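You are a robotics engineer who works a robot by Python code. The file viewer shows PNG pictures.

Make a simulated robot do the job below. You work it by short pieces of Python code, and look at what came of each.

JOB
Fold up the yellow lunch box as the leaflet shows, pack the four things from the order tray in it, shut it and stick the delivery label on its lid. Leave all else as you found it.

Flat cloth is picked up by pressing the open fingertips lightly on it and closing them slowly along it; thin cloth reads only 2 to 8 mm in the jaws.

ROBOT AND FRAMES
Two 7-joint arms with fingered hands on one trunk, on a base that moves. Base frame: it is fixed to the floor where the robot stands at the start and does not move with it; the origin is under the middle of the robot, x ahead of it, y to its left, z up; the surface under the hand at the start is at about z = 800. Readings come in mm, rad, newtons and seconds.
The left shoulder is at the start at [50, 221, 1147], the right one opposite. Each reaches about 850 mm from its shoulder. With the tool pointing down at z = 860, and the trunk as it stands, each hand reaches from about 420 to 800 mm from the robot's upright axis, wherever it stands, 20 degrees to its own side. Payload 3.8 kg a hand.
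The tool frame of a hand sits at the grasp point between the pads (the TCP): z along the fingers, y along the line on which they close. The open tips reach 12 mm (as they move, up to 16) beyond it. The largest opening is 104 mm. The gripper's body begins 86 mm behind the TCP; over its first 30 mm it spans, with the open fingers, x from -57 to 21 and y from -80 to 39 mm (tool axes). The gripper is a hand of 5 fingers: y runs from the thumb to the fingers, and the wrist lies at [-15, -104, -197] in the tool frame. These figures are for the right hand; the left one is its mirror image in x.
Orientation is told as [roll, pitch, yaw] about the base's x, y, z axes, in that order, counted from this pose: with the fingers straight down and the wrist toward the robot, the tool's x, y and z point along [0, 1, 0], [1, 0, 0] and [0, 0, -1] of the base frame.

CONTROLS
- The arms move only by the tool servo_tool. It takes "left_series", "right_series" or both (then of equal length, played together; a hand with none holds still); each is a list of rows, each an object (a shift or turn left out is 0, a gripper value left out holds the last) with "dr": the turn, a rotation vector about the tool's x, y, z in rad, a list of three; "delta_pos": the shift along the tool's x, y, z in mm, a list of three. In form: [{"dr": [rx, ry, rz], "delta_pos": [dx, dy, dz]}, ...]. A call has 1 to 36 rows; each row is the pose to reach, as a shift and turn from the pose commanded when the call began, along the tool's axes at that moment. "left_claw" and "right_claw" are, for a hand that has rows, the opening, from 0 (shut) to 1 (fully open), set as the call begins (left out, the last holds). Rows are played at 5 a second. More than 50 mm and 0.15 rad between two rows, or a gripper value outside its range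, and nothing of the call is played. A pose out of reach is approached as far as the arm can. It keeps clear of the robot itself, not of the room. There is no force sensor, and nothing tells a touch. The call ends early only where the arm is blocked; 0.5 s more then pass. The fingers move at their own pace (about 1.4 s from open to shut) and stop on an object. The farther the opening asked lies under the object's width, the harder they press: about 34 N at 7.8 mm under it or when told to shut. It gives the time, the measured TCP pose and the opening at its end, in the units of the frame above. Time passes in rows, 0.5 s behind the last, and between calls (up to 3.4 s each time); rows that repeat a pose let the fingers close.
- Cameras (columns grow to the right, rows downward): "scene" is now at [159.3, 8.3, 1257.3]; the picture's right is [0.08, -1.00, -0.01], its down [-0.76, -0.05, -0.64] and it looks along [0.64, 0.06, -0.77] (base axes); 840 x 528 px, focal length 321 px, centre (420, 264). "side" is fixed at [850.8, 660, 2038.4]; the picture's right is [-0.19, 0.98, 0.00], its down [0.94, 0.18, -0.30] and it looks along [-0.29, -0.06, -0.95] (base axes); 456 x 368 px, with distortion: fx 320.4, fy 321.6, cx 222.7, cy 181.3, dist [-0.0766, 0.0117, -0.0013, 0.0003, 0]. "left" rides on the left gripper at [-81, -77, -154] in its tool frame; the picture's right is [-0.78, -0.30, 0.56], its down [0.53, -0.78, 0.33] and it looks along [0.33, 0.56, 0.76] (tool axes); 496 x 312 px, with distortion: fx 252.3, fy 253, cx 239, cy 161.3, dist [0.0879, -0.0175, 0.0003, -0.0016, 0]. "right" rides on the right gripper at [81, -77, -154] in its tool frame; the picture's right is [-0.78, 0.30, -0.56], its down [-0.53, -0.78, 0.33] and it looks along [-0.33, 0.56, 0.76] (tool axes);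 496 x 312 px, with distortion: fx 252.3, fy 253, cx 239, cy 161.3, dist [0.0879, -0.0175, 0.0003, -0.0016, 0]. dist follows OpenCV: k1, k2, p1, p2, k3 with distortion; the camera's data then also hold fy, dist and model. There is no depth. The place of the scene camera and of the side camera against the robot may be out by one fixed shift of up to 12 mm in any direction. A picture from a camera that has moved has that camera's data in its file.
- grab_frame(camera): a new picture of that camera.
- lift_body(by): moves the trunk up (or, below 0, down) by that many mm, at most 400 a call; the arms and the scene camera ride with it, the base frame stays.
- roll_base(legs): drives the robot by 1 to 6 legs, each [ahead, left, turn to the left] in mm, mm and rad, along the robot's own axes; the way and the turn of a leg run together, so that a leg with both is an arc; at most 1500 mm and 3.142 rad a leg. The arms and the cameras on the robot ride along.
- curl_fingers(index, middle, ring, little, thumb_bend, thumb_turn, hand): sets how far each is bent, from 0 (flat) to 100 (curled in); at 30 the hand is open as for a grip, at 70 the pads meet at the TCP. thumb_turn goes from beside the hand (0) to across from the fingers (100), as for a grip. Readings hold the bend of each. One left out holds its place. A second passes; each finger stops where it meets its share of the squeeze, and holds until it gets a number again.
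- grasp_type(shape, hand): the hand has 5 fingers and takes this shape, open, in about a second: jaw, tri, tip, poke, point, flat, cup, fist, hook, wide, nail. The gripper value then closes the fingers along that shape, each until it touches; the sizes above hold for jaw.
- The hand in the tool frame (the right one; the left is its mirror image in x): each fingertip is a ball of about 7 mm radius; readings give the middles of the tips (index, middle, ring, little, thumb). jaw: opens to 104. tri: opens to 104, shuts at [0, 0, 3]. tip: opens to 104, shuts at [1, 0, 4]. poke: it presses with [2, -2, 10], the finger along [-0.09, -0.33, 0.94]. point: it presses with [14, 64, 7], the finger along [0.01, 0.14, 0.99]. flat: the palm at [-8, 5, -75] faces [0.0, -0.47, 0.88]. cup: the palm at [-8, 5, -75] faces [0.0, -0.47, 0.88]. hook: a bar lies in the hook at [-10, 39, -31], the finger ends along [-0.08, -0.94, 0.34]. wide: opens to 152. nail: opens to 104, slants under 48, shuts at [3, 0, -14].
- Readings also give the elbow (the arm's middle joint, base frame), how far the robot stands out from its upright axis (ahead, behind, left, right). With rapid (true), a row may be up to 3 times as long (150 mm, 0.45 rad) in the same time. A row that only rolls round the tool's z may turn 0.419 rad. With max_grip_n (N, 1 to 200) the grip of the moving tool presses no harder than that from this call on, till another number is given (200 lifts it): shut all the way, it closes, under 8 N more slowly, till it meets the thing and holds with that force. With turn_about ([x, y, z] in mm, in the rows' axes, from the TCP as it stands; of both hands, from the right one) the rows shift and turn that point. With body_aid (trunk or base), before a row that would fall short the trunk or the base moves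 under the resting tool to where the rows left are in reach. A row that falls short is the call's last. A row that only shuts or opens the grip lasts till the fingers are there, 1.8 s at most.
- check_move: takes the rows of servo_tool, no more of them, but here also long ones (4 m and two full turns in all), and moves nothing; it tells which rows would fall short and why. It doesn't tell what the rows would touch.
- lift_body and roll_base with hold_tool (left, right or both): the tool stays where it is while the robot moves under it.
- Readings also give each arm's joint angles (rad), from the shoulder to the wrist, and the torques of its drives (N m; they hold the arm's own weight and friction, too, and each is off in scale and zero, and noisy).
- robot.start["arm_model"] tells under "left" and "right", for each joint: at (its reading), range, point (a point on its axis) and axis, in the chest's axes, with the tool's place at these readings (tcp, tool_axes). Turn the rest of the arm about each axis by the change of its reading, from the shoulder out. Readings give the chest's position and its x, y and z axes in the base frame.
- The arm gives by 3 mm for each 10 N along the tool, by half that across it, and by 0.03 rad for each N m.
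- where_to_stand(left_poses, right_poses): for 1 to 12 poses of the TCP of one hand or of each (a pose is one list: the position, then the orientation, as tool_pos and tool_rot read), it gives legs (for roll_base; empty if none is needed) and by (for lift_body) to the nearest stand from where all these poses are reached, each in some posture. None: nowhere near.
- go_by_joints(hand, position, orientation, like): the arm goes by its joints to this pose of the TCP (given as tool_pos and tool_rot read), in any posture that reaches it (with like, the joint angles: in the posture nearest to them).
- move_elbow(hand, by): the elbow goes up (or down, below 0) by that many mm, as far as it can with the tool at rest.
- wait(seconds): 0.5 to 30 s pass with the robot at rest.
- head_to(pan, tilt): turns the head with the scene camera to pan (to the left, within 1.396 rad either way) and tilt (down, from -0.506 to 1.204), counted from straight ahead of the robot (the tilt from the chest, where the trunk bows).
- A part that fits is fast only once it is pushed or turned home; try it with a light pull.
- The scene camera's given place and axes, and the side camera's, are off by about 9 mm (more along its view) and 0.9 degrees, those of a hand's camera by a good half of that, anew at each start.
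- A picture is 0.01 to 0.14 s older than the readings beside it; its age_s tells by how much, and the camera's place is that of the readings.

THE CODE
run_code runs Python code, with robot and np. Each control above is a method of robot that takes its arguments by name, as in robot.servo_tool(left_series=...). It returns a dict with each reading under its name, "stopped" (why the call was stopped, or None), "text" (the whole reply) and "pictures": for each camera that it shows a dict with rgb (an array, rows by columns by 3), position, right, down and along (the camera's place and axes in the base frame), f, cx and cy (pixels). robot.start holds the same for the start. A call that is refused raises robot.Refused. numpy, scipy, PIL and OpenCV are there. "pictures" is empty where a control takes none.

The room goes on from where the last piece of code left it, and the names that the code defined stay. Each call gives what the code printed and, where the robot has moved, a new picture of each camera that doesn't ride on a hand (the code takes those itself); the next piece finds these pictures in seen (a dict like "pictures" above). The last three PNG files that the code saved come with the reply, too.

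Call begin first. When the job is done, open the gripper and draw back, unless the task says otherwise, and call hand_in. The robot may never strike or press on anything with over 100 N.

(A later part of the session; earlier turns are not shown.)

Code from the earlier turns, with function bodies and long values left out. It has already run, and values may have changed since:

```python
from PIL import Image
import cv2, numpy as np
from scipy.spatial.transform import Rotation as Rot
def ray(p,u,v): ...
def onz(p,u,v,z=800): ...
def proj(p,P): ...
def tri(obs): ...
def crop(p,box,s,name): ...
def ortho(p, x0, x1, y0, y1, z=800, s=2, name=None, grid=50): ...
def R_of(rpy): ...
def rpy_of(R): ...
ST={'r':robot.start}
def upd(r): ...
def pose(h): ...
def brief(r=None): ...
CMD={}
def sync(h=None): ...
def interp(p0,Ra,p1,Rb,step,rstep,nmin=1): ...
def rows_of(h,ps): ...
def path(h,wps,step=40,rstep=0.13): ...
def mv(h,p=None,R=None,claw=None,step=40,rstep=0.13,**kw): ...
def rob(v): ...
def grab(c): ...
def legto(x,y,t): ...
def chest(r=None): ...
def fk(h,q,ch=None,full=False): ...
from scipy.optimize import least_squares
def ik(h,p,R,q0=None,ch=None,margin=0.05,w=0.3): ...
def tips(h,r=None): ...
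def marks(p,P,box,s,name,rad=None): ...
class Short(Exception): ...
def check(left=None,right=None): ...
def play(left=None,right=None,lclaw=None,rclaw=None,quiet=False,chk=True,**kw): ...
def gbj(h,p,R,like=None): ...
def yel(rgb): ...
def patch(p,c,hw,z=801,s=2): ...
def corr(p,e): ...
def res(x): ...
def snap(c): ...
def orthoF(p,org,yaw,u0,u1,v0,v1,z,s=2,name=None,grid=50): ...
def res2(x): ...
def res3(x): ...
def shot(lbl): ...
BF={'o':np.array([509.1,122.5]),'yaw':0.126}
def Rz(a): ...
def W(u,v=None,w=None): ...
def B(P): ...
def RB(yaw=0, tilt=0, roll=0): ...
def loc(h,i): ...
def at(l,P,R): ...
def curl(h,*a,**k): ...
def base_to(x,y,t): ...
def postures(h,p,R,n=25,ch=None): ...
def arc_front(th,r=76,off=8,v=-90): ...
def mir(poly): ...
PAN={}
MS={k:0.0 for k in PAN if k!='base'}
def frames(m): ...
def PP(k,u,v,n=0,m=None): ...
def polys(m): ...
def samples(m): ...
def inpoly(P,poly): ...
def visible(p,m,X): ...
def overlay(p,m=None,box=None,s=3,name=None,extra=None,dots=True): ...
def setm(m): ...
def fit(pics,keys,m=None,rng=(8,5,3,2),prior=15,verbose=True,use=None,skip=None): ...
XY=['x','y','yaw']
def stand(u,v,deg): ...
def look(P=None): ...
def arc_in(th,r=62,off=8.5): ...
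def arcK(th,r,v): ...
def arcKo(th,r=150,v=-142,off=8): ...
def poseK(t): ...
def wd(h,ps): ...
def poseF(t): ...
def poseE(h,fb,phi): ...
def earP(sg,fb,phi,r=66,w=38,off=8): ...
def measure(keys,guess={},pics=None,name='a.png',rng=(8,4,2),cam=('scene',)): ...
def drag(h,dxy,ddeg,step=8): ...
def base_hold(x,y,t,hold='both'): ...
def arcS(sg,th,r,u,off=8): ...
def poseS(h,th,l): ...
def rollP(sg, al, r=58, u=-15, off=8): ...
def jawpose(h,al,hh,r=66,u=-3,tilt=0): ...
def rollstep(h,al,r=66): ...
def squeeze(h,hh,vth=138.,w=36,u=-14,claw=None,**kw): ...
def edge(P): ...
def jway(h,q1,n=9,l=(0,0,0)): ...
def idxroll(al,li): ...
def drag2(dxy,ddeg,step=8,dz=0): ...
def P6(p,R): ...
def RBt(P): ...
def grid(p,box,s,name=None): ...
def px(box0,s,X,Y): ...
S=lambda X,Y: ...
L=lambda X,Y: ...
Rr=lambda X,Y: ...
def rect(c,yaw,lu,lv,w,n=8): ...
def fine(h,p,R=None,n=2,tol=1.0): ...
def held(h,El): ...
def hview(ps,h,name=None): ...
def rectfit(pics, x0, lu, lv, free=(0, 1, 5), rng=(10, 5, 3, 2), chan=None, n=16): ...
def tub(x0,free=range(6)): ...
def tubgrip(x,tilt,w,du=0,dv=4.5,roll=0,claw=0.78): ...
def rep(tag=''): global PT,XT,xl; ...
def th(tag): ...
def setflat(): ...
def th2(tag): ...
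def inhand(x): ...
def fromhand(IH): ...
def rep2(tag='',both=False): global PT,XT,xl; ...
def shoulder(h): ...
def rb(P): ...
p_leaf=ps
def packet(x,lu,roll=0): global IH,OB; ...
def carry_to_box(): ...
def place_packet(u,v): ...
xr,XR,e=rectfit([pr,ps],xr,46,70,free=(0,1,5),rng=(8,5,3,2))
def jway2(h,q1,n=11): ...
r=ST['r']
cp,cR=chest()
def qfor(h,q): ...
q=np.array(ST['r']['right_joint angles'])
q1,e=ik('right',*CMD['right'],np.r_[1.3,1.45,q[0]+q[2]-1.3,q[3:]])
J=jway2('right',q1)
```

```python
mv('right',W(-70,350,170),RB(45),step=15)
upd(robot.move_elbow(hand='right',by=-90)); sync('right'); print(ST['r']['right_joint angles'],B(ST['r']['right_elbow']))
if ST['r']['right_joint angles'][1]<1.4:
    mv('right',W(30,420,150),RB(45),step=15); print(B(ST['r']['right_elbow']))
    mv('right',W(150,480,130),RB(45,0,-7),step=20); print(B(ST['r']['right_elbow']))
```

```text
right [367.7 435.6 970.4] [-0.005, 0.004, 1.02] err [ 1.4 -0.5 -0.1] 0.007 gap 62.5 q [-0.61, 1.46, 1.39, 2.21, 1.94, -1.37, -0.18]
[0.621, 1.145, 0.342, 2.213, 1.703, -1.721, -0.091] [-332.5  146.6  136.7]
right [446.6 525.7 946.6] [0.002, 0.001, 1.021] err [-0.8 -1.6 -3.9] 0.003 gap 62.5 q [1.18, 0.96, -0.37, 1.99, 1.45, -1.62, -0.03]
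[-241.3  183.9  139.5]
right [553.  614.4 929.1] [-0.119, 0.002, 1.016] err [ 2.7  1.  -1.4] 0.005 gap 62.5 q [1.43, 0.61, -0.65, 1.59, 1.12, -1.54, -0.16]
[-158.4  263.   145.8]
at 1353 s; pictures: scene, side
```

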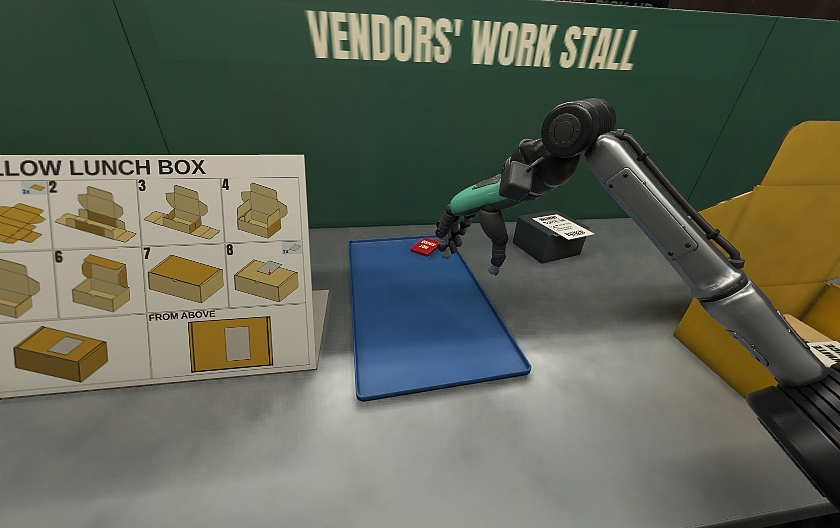

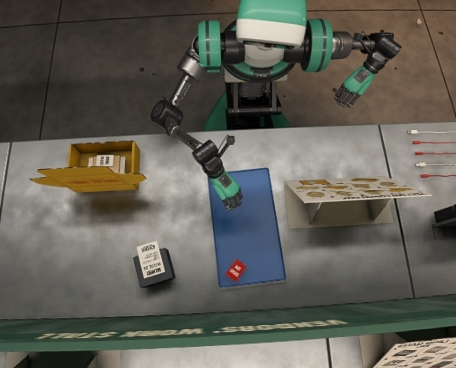

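```python
base_to(*W(-380,645,0)[:2],BF['yaw'])
base_to(*W(-340,645,0)[:2],BF['yaw'])
print(B(np.r_[ST['r']['robot x, y, heading'][:2],0]),edge(ST['r']['robot x, y, heading']),B(ST['r']['right_elbow']),B(pose('right')[0]))
mv('right',W(350,470,90),RB(45,0,-7),step=30); print(B(ST['r']['right_elbow']))
look(W(410,550,0)); ps=snap('scene'); pr=snap('right')
xr,XR,e=rectfit([pr,ps],xr,46,70,free=(0,1,5),rng=(8,5,3,2)); print('red',xr,e)
overlay(pr,box=(140,60,380,240),s=5,name='c.png',extra=XR,dots=False)
packet(xr,46,roll=-7); print(B(ST['r']['right_elbow']))
```

```text
base [-2.8, 648.6, 0.226] None
base [29.5, 662.3, 0.235] None
[-345.4  647.9 -800.5] -184.68550000000002 [-17.8 272.  147.6] [295.1 491.9 127.9]
right [746.9 648.3 891.7] [-0.118, 0.001, 1.02] err [-0.3 -1.5  1.2] 0.005 gap 62.5 q [1.45, 0.55, -0.68, 1.33, 1.1, -1.43, -0.34]
[ -6.5 289.1 143.9]
red [411.2 501.2  14.4   0.    0.   50. ] 0.2492303387338184
[586, 585] (True, 'every row is in reach')
fine [ 1.8 -0.3 -0.9]
right [797.5 695.5 814.3] [-0.126, -0.008, 1.106] err [ 1.2 -1.   2.9] 0.009 gap 60.4 q [1.49, 0.32, -0.72, 0.89, 1.07, -1.22, -0.62]
[[429.2 534.5   9.1]
 [442.1 523.9  11. ]
 [454.4 513.5  17.5]
 [466.6 506.8  31.5]
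 [385.2 473.6  10.4]]
right [797.9 696.3 817. ] [-0.131, -0.011, 1.107] err [ 1.6 -0.2  5.6] 0.014 gap 42.7 q [1.48, 0.32, -0.72, 0.89, 1.07, -1.22, -0.62]
[[423.3 528.6  12.4]
 [436.9 517.6  14.1]
 [445.5 503.4  20.6]
 [455.9 495.4  34. ]
 [390.8 480.   12.6]]
right [54.0, 54.0, 58.0, 53.0, 55.0, 100.0] [[6.5, 27.7, 3.6], [-11.1, 28.0, 4.2], [-27.5, 22.7, -0.3], [-42.2, 31.7, -11.9], [0.2, -30.4, 3.6]]
44.0
right [796.2 695.4 829.1] [-0.127, -0.006, 1.108] err [-0.1 -1.1  1.7] 0.008 gap 44.6 q [1.5, 0.32, -0.72, 0.89, 1.07, -1.25, -0.61]
[[6.0, 29.8, 5.4], [-11.1, 28.0, 4.2], [-29.1, 22.6, 0.7], [-42.2, 31.7, -11.9], [-0.1, -30.7, 3.4]] 44.6
[ 22.6 353.3 149.6]
at 1369 s; pictures: scene, side, c.png, a.png, b.png
```

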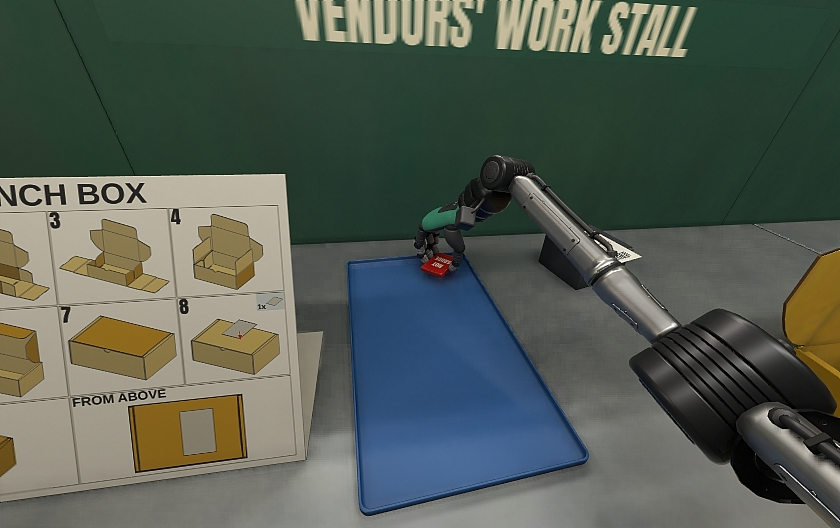

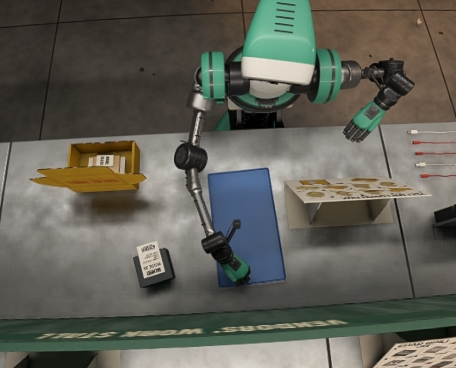

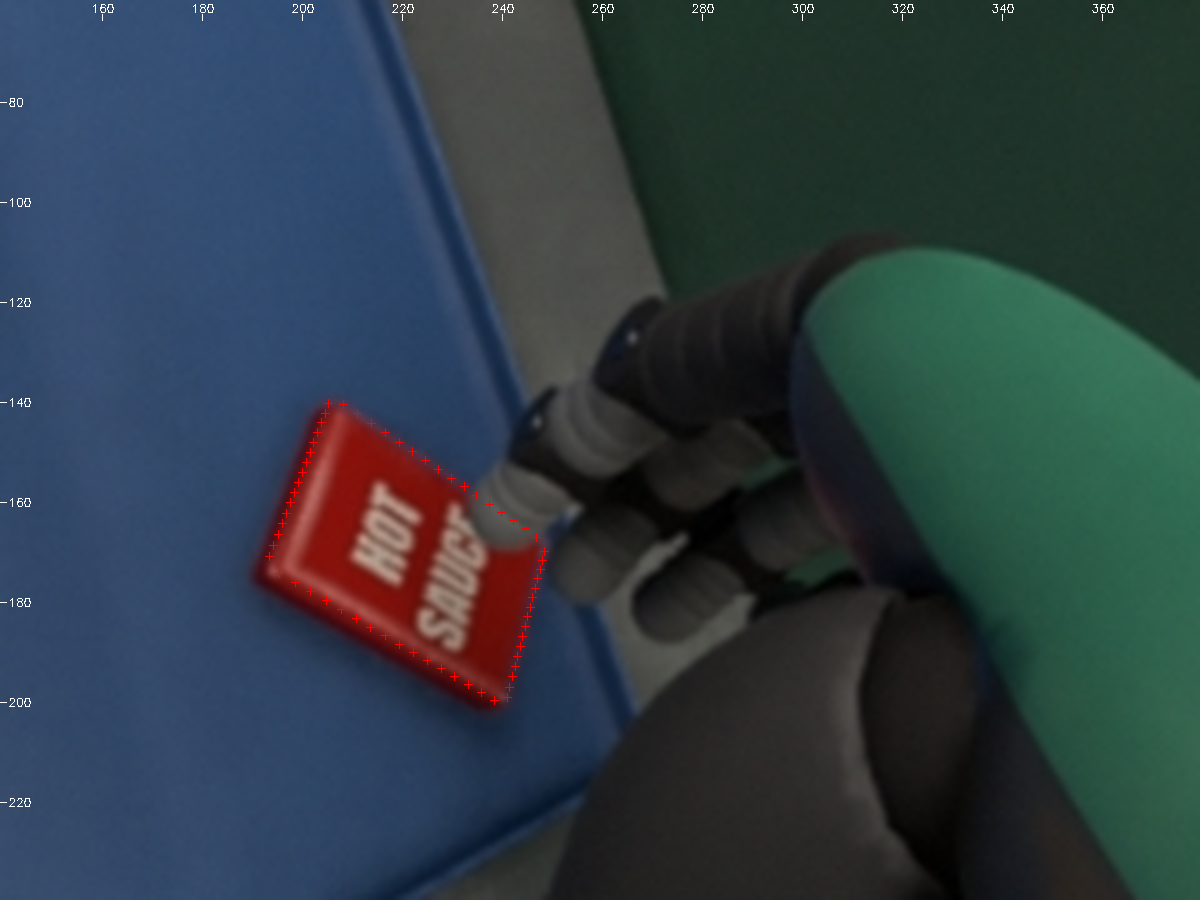

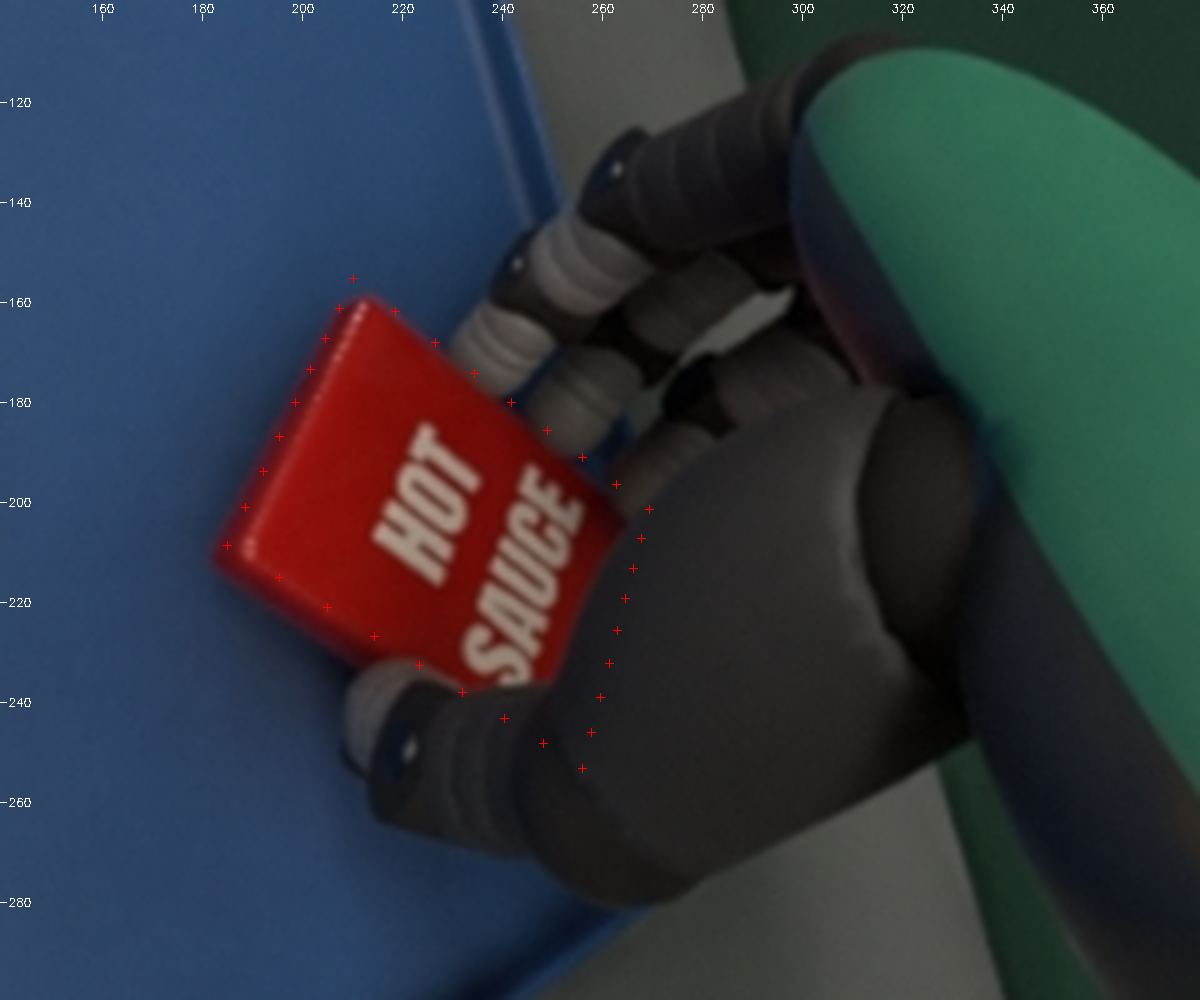

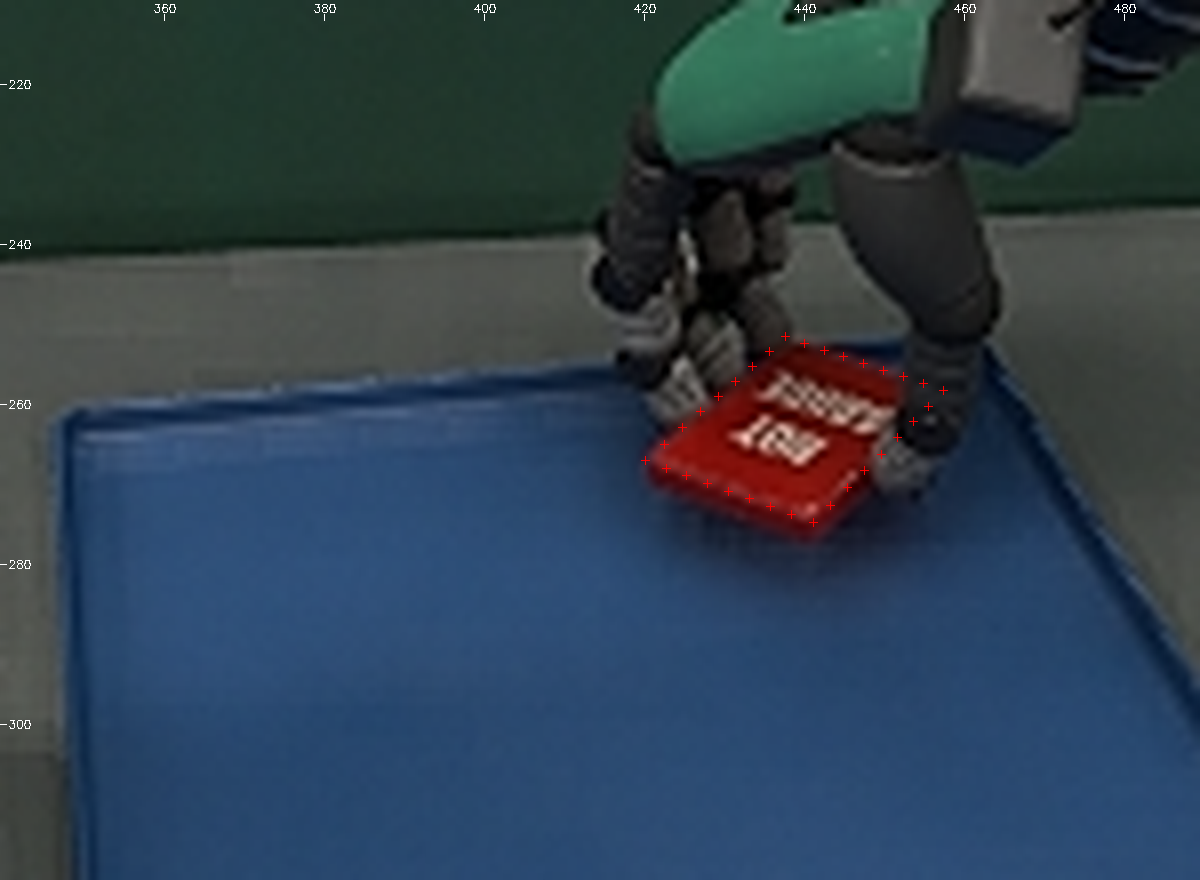

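```python
mv('right',W(350,490,48),RB(50,0,-7),step=15,quiet=True)
base_to(*W(-490,645,0)[:2],BF['yaw']); print(B(pose('right')[0]),B(ST['r']['right_elbow']),ST['r']['right_finger_gap'])
mv('right',W(120,470,48),RB(55,0,-7),step=15,quiet=True)
upd(robot.lift_body(by=85,hold_tool='both')); sync(); print(ST['r']['stopped'],ST['r']['trunk travel left (down, up)'],B(pose('right')[0]),ST['r']['right_finger_gap'])
base_hold(*W(-490,480,0)[:2],BF['yaw'],hold='right')
play(right=path('right',[(W(20,420,50),RB(70,0,-7)),(W(0,300,55),RB(85,0,-7))],step=20)); print(B(ST['r']['right_elbow']))
base_hold(*W(-480,300,0)[:2],BF['yaw'],hold='right'); print(B(pose('right')[0]),B(ST['r']['right_elbow']),ST['r']['right_finger_gap'])
look(W(0,60,50)); ps=snap('scene'); m=fit([ps],XY,dict(MS),rng=(6,3,2)); overlay(ps,m,name='a.png')
```

```text
base [-112.6, 623.3, 0.236] None
[203.8 484.2  45.6] [-158.9  292.8  128.1] 44.6
None [-207.0, 250.0] [118.1 469.4  48.4] 44.6
base [-70.7, 470.1, 0.227] None
right [446.7 403.  855.2] [-0.123, 0.002, 1.715] err [ 0.8 -0.6 -0.3] 0.003 gap 44.6 q [0.8, 0.92, -0.61, 1.83, 1.53, -1.32, -0.94]
[-303.7   40.2  186.1]
base [-24.2, 293.9, 0.233] None
[  0.2 300.8  55. ] [-218.9  -45.3  152.9] 44.6
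{'x': 516.0, 'y': 112.1, 'yaw': 13.6} med 0.37
at 1389 s; pictures: scene, side, a.png
```

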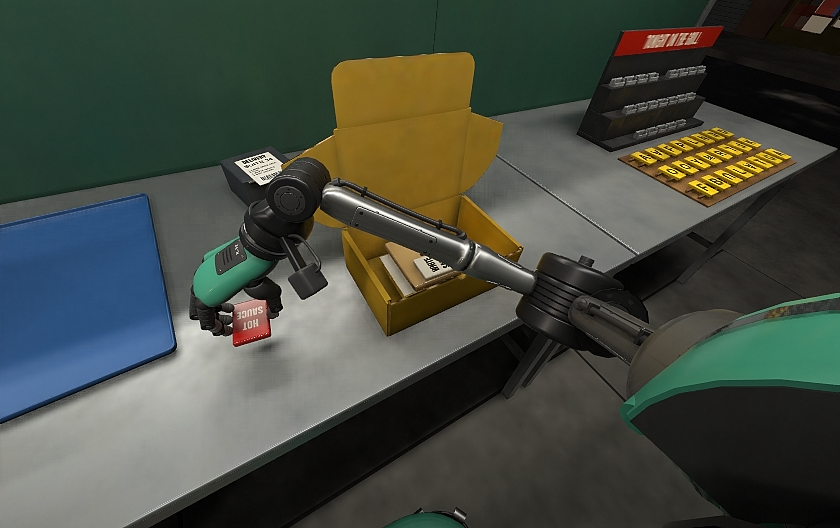

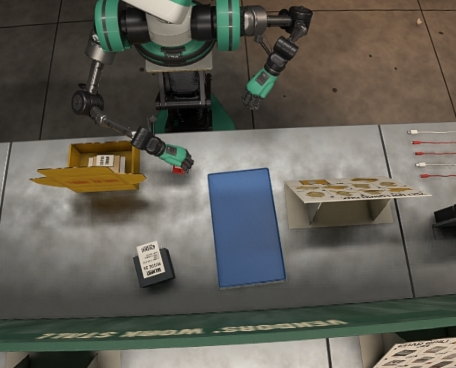

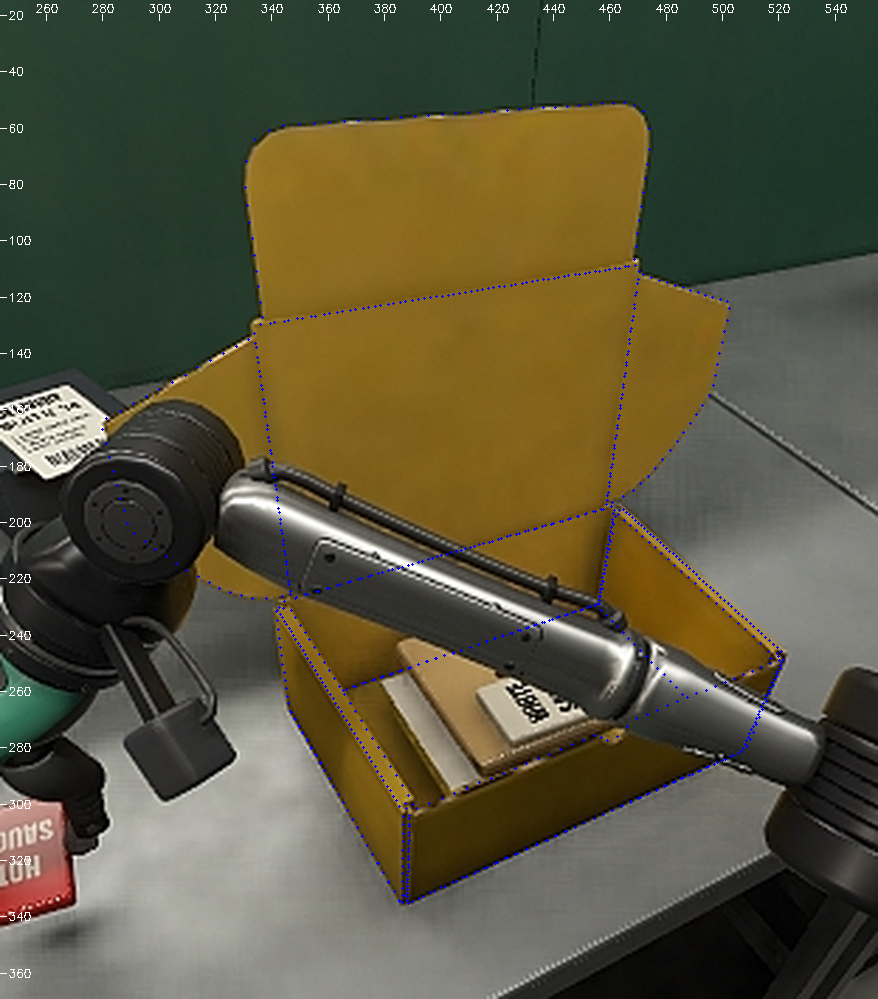

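```python
R=RB(90,0,-7)
wp=[(W(0,290,120),R),(W(10,120,122),R),(W(33,3,118),R),(W(35,3,78),R)]
print(check(right=path('right',wp+[(W(35,3,58),R)],step=30)),wd('right',wp))
play(right=path('right',wp,step=20),quiet=True); fine('right',W(35,3,78)); print(B(ST['r']['right_elbow']),ST['r']['right_finger_gap'])
mv('right',CMD['right'][0]-[0,0,18],step=3); print(B(tips('right')))
overlay(snap('right'),box=(0,0,496,312),s=2.8,name='b.png',dots=False)
play(right=[CMD['right']]*5,rclaw=0.6)
play(right=path('right',[CMD['right'][0]+[0,0,30],W(10,0,150),(W(-60,-120,200),RB(80))],step=15))
look(W(0,0,50)); overlay(snap('scene'),name='a.png',dots=False)
```

```text
(True, 'every row is in reach') [429, 430, 484, 488]
fine [ 0.4 -0.1 -0.3]
[-290.7 -154.3  208.4] 44.6
right [550.7 123.  861.4] [-0.122, 0.002, 1.801] err [2.1 0.3 0.9] 0.004 gap 44.6 q [0.84, 0.96, -0.5, 1.51, 1.68, -1.51, -1.32]
[[ 31.9  32.6  54.8]
 [ 49.9  30.5  58. ]
 [ 66.1  25.3  63.7]
 [ 77.6  34.4  77.8]
 [ 37.5 -27.9  57.6]]
right [549.3 123.2 858.8] [-0.12, 0.002, 1.801] err [ 0.7  0.5 -1.7] 0.004 gap 61.8 q [0.84, 0.96, -0.5, 1.51, 1.68, -1.51, -1.32]
right [485.2 -22.  999. ] [-0.005, -0.001, 1.632] err [ 0.6 -3.1 -1.5] 0.006 gap 61.8 q [0.67, 1.44, -0.2, 1.58, 2.08, -1.69, -1.23]
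at 1402 s; pictures: scene, side, b.png, a.png
```

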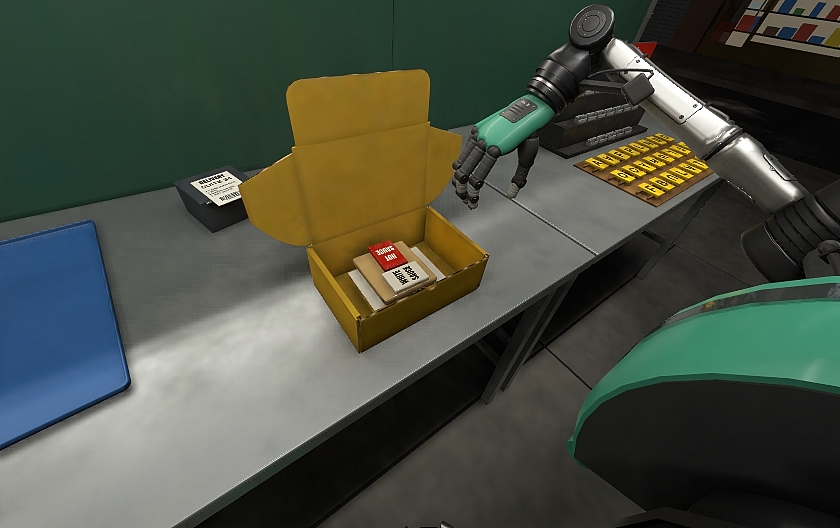

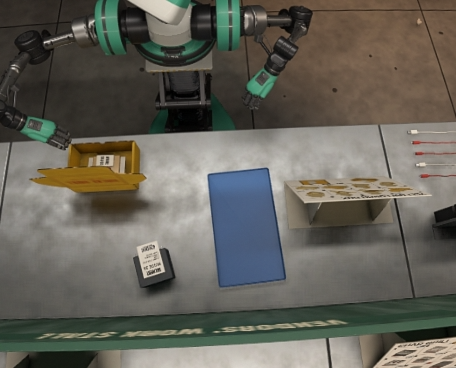

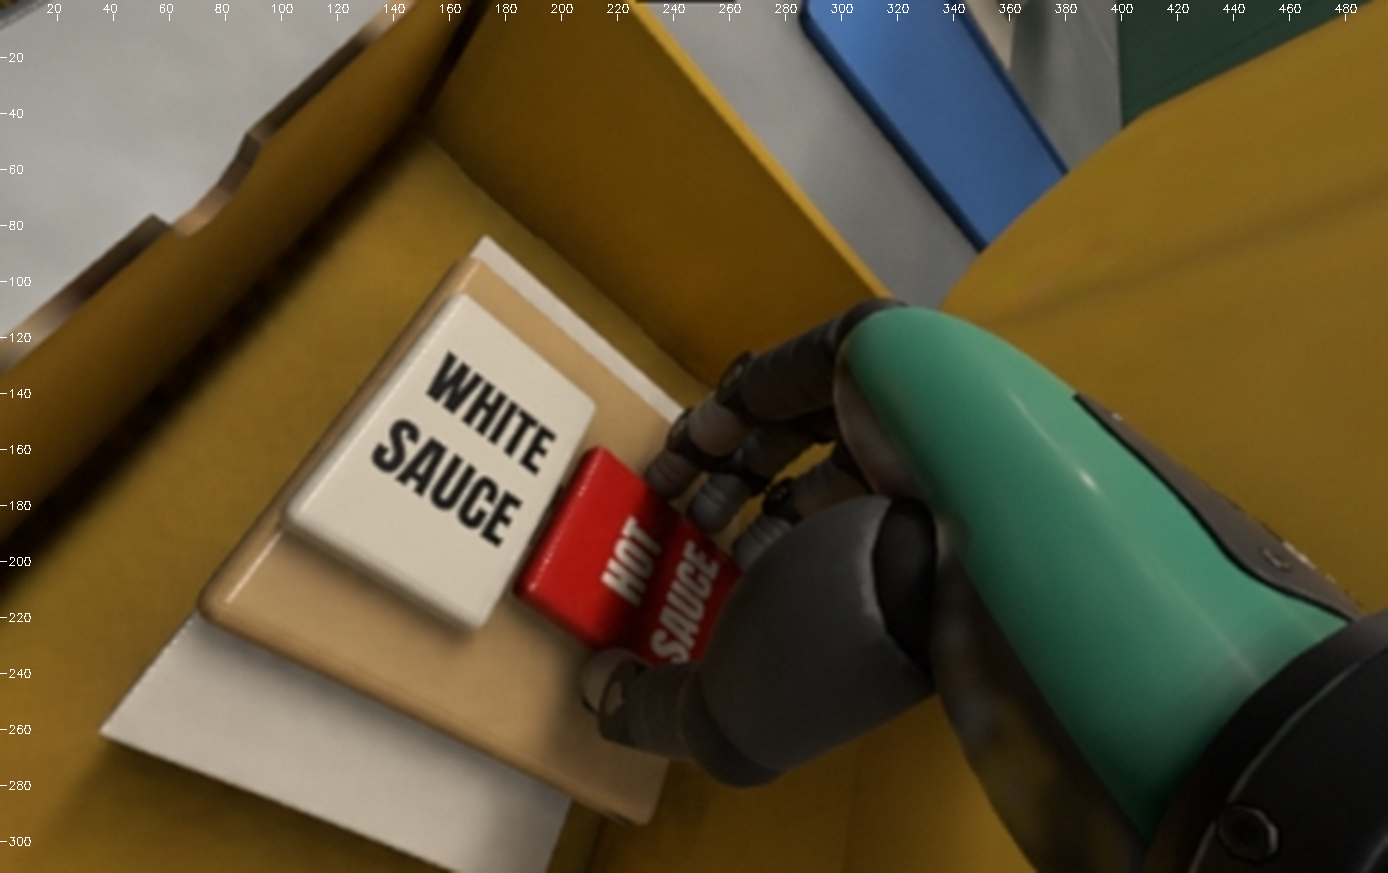

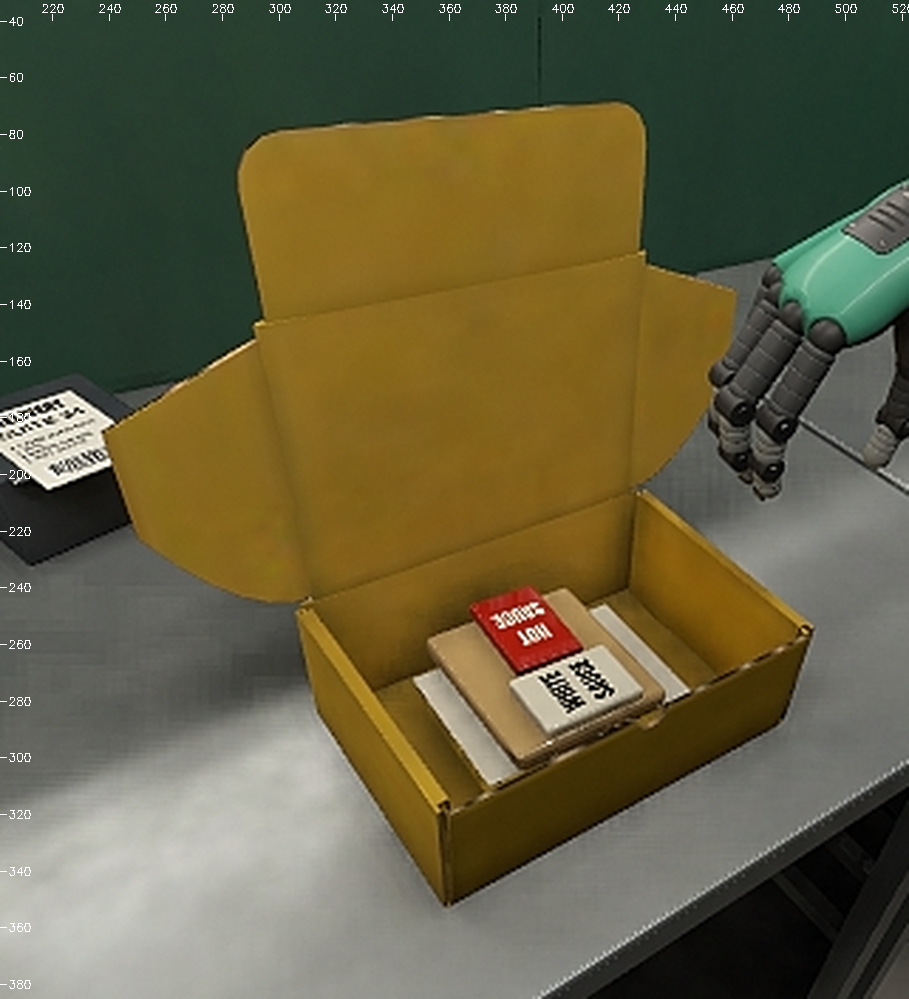

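```python
for k in ('K','D','T','Del','Der'): print(k,PAN[k])
base_hold(*W(-490,100,0)[:2],BF['yaw'],hold='right')
mv('left',W(-140,330,230),RB(-45,10))
base_hold(*W(-470,0,0)[:2],BF['yaw'],hold='both')
mv('right',W(-100,-260,220),RB(70,10))
for h in ('left','right'): upd(robot.grasp_type(shape='point',hand=h))
upd(robot.wait(seconds=1.5)); brief(); print(ST['r']['left_fingertips'],ST['r']['right_fingertips'])
look(W(40,0,130)); ps=snap('scene'); m=fit([ps],XY,dict(MS),rng=(6,3,2)); m=fit([ps],['F','K','D','T','Del','Der'],m,rng=(4,2)); overlay(ps,m,name='a.png')
```

```text
K ('base', (85, 0), (1, 0), [(85, -126), (173.5, -126), (173.5, 126), (85, 126)])
D ('K', (173.5, 0), (1, 0), [(173.5, -118), (337, -118), (337, 118), (173.5, 118)])
T ('D', (337, 0), (1, 0), [(337, -113), (400, -113), (413, -109), (419, -96), (419, 96), (413, 109), (400, 113), (337, 113)])
Del ('D', (0, 118), (0, 1), [(176, 118), (332, 118), (304, 198), (245, 198), (215, 177), (192, 156), (180, 138)])
Der ('D', (0, -118), (0, -1), [(180, -138), (192, -156), (215, -177), (245, -198), (304, -198), (332, -118), (176, -118)])
base [16.3, 97.6, 0.239] None
left [ 303.3  399.3 1029.4] [-0.002, -0.166, -0.55] err [ 0.5 -1.1 -1.1] 0.009 gap 35.1 q [-0.61, 1.26, 1.19, 2.51, 1.82, -1.17, -0.08]
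base [56.7, -2.5, 0.234] None
right [ 481.7 -162.6 1019. ] [-0.005, -0.181, 1.455] err [ 3.7  1.8 -1.5] 0.008 gap 61.8 q [0.14, 1.16, 0.46, 2.19, 1.97, -1.49, -0.61]
t 1417.4 stopped None base [56.7, -2.4, 0.234]
  left [303.7, 399.2, 1029.4] [-0.001, -0.174, -0.551] gap 95.9 point elbow [-81.4, 465.7, 1029.0]
  right [481.5, -162.6, 1018.5] [-0.001, -0.176, 1.457] gap 0.0 point elbow [249.2, -459.2, 1020.4]
[[-13.6, 62.9, 0.2], [10.0, -7.2, -58.6], [25.4, -10.1, -62.4], [36.9, -10.4, -66.0], [-16.1, 30.7, -27.0]] [[14.0, 62.3, -0.5], [-9.4, -7.1, -58.2], [-24.7, -9.7, -63.1], [-37.0, -9.1, -66.9], [18.3, 30.5, -27.9]]
{'x': 517.3, 'y': 112.8, 'yaw': 13.8} med 0.36
{'F': 87.2, 'K': 88.1, 'D': -2.8, 'T': 3.8, 'Del': -0.8, 'Der': 0.3} med 0.35
at 1419 s; pictures: scene, side, a.png
```

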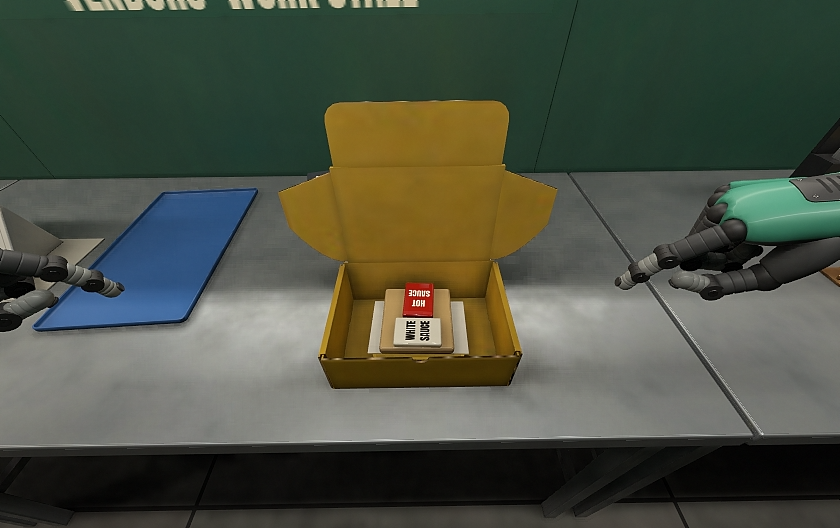

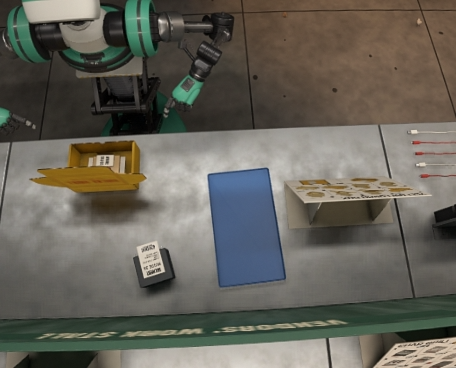

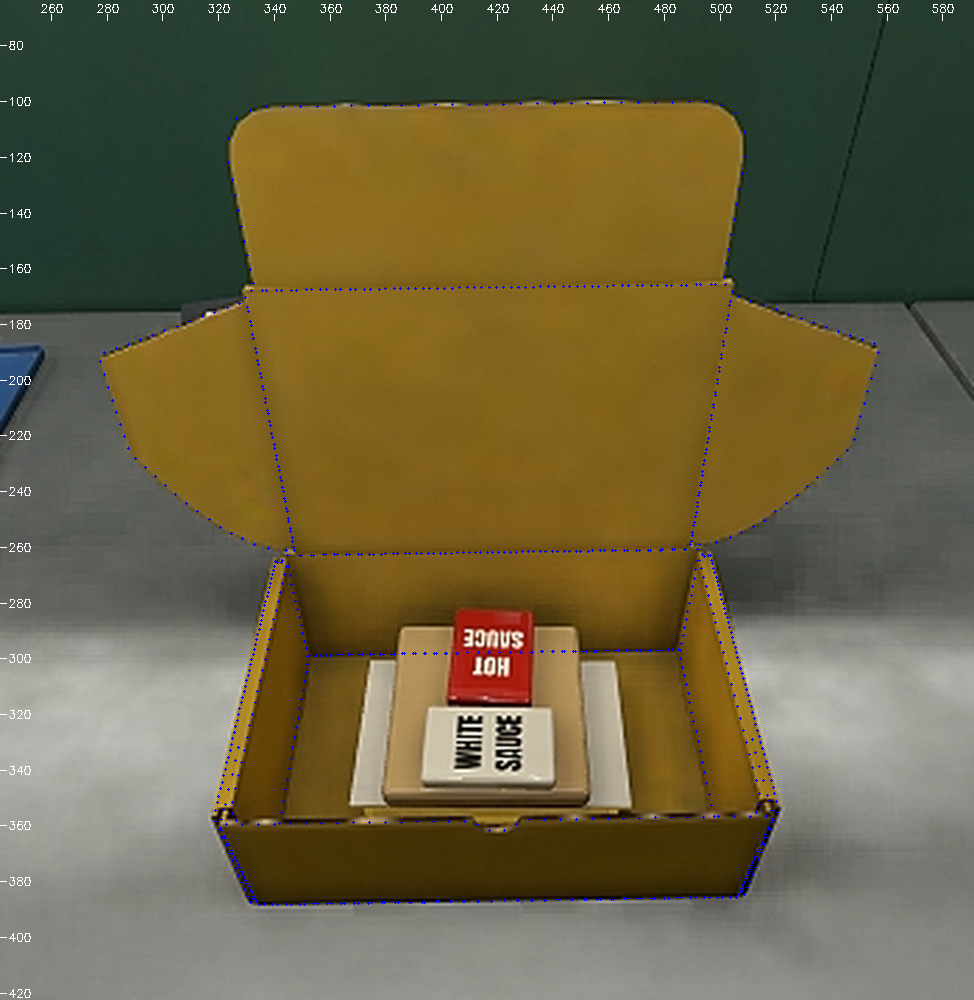

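```python
import inspect
for k,v in PAN.items(): print(k,v)
ps=snap('scene'); pd=snap('side')
Image.fromarray(ps['rgb']).resize((1680,1056),Image.LANCZOS).save('a.png')
overlay(pd,m,name='b.png')
import os; print(os.listdir('.')[:80])
```

```text
base (None, None, None, [(-85.5, -129), (85, -129), (85, 129), (-85.5, 129)])
F ('base', (-85.5, 0), (-1, 0), [(-85.5, -126), (-85.5, 126), (-174, 126), (-174, 11), (-166, 7), (-163, 0), (-166, -7), (-174, -11), (-174, -126)])
K ('base', (85, 0), (1, 0), [(85, -126), (173.5, -126), (173.5, 126), (85, 126)])
D ('K', (173.5, 0), (1, 0), [(173.5, -118), (337, -118), (337, 118), (173.5, 118)])
T ('D', (337, 0), (1, 0), [(337, -113), (400, -113), (413, -109), (419, -96), (419, 96), (413, 109), (400, 113), (337, 113)])
Fel ('F', (0, 126), (0, 1), [(-89, 126), (-89, 201), (-94, 206), (-157, 206), (-169, 181), (-172, 126)])
Kel ('K', (0, 126), (0, 1), [(88, 126), (171, 126), (167, 181), (155, 206), (93, 206), (88, 201)])
Ol ('base', (0, 129), (0, 1), [(-86, 129), (86, 129), (86, 217.5), (-86, 217.5)])
Sl ('Ol', (0, 217.5), (0, 1), [(-82, 217.5), (82, 217.5), (82, 224.5), (-82, 224.5)])
Il ('Sl', (0, 224.5), (0, 1), [(-82, 224.5), (82, 224.5), (79.5, 311), (-79.5, 311)])
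Del ('D', (0, 118), (0, 1), [(176, 118), (332, 118), (304, 198), (245, 198), (215, 177), (192, 156), (180, 138)])
Fer ('F', (0, -126), (0, -1), [(-172, -126), (-169, -181), (-157, -206), (-94, -206), (-89, -201), (-89, -126)])
Ker ('K', (0, -126), (0, -1), [(88, -201), (93, -206), (155, -206), (167, -181), (171, -126), (88, -126)])
Or ('base', (0, -129), (0, -1), [(-86, -217.5), (86, -217.5), (86, -129), (-86, -129)])
Sr ('Or', (0, -217.5), (0, -1), [(-82, -224.5), (82, -224.5), (82, -217.5), (-82, -217.5)])
Ir ('Sr', (0, -224.5), (0, -1), [(-79.5, -311), (79.5, -311), (82, -224.5), (-82, -224.5)])
Der ('D', (0, -118), (0, -1), [(180, -138), (192, -156), (215, -177), (245, -198), (304, -198), (332, -118), (176, -118)])
['now.json', '.link', 'leaf.png', '.new', 'a.png', '.mark', 'c.png', 's0_right.png', '.shown', 's0_scene.png', 'printed.txt', 'pics', 's0_side.png', 'b.png', 's0_left.png']
at 1419 s; pictures: a.png, b.png
```

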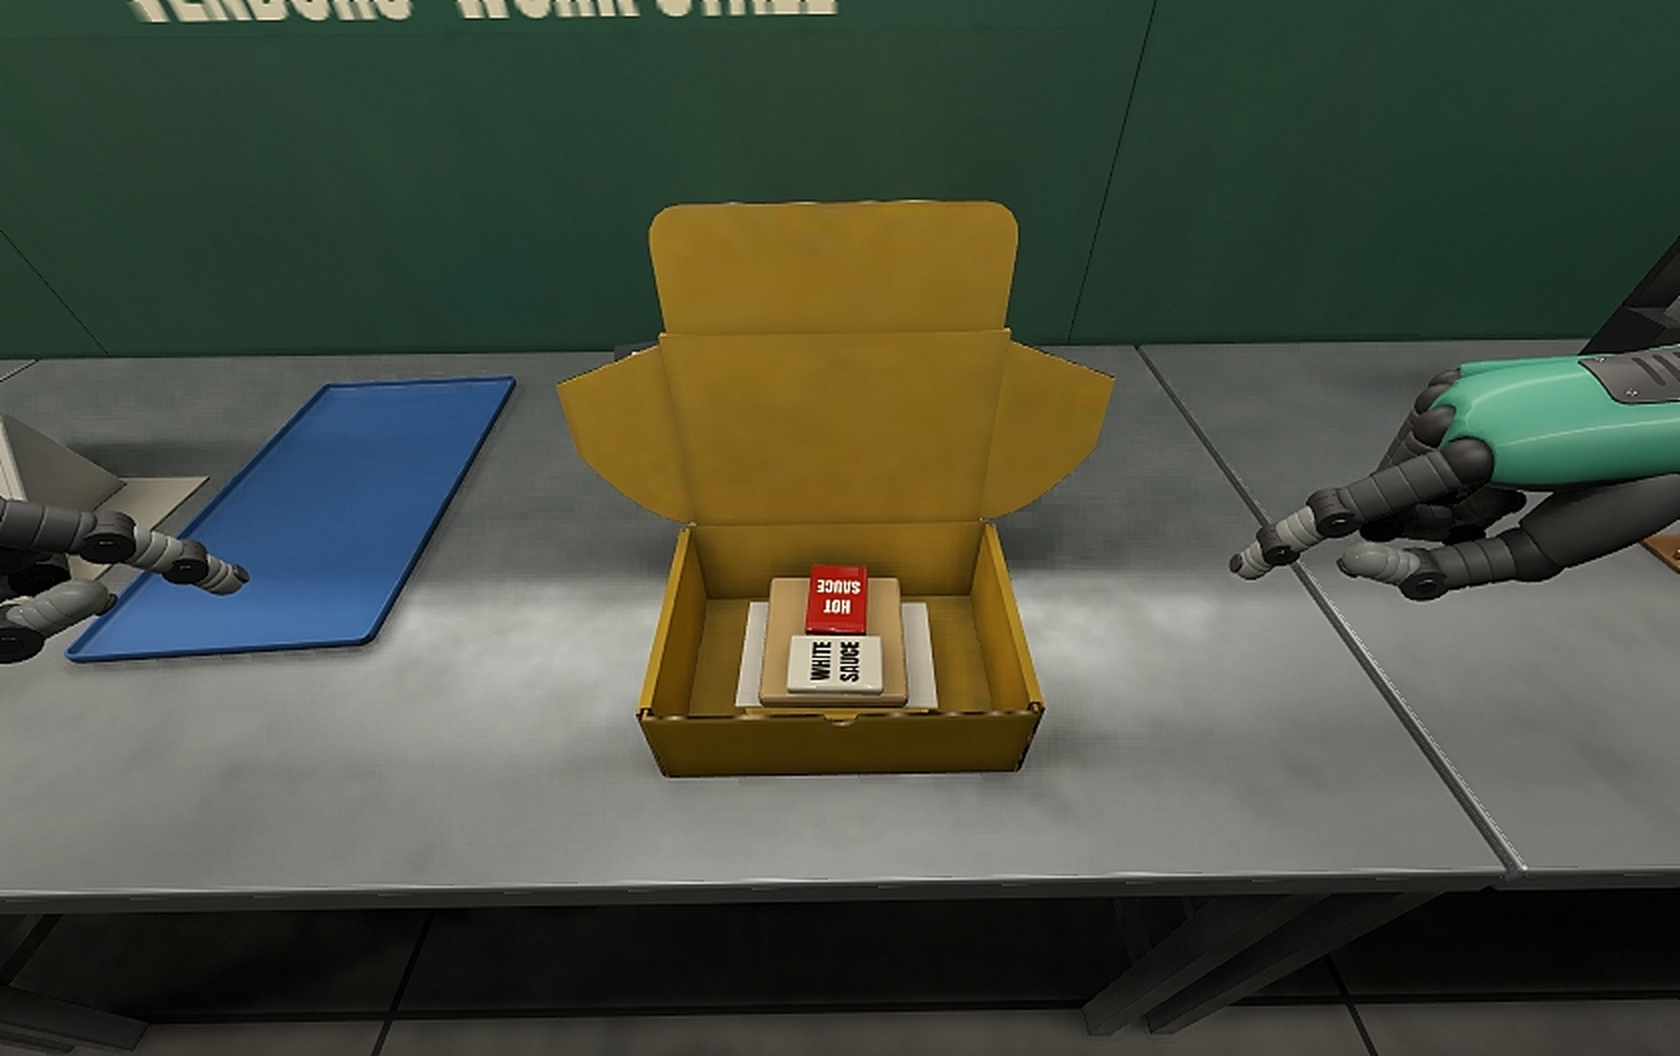

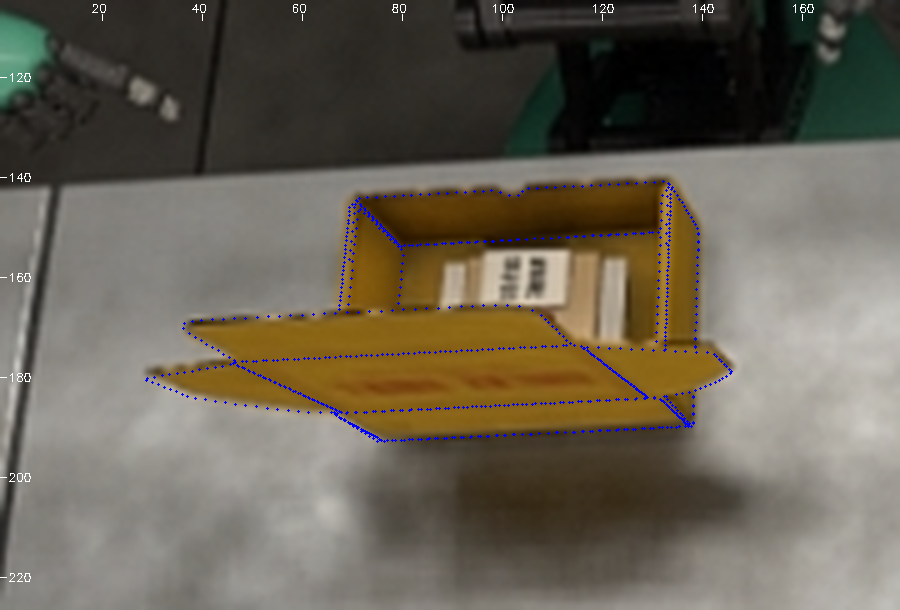

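```python
Image.fromarray(p_leaf['rgb']).resize((1680,1056),Image.LANCZOS).save('a.png')
Image.open('leaf.png').save('b.png')
```

```text
at 1419 s; pictures: a.png, b.png
```

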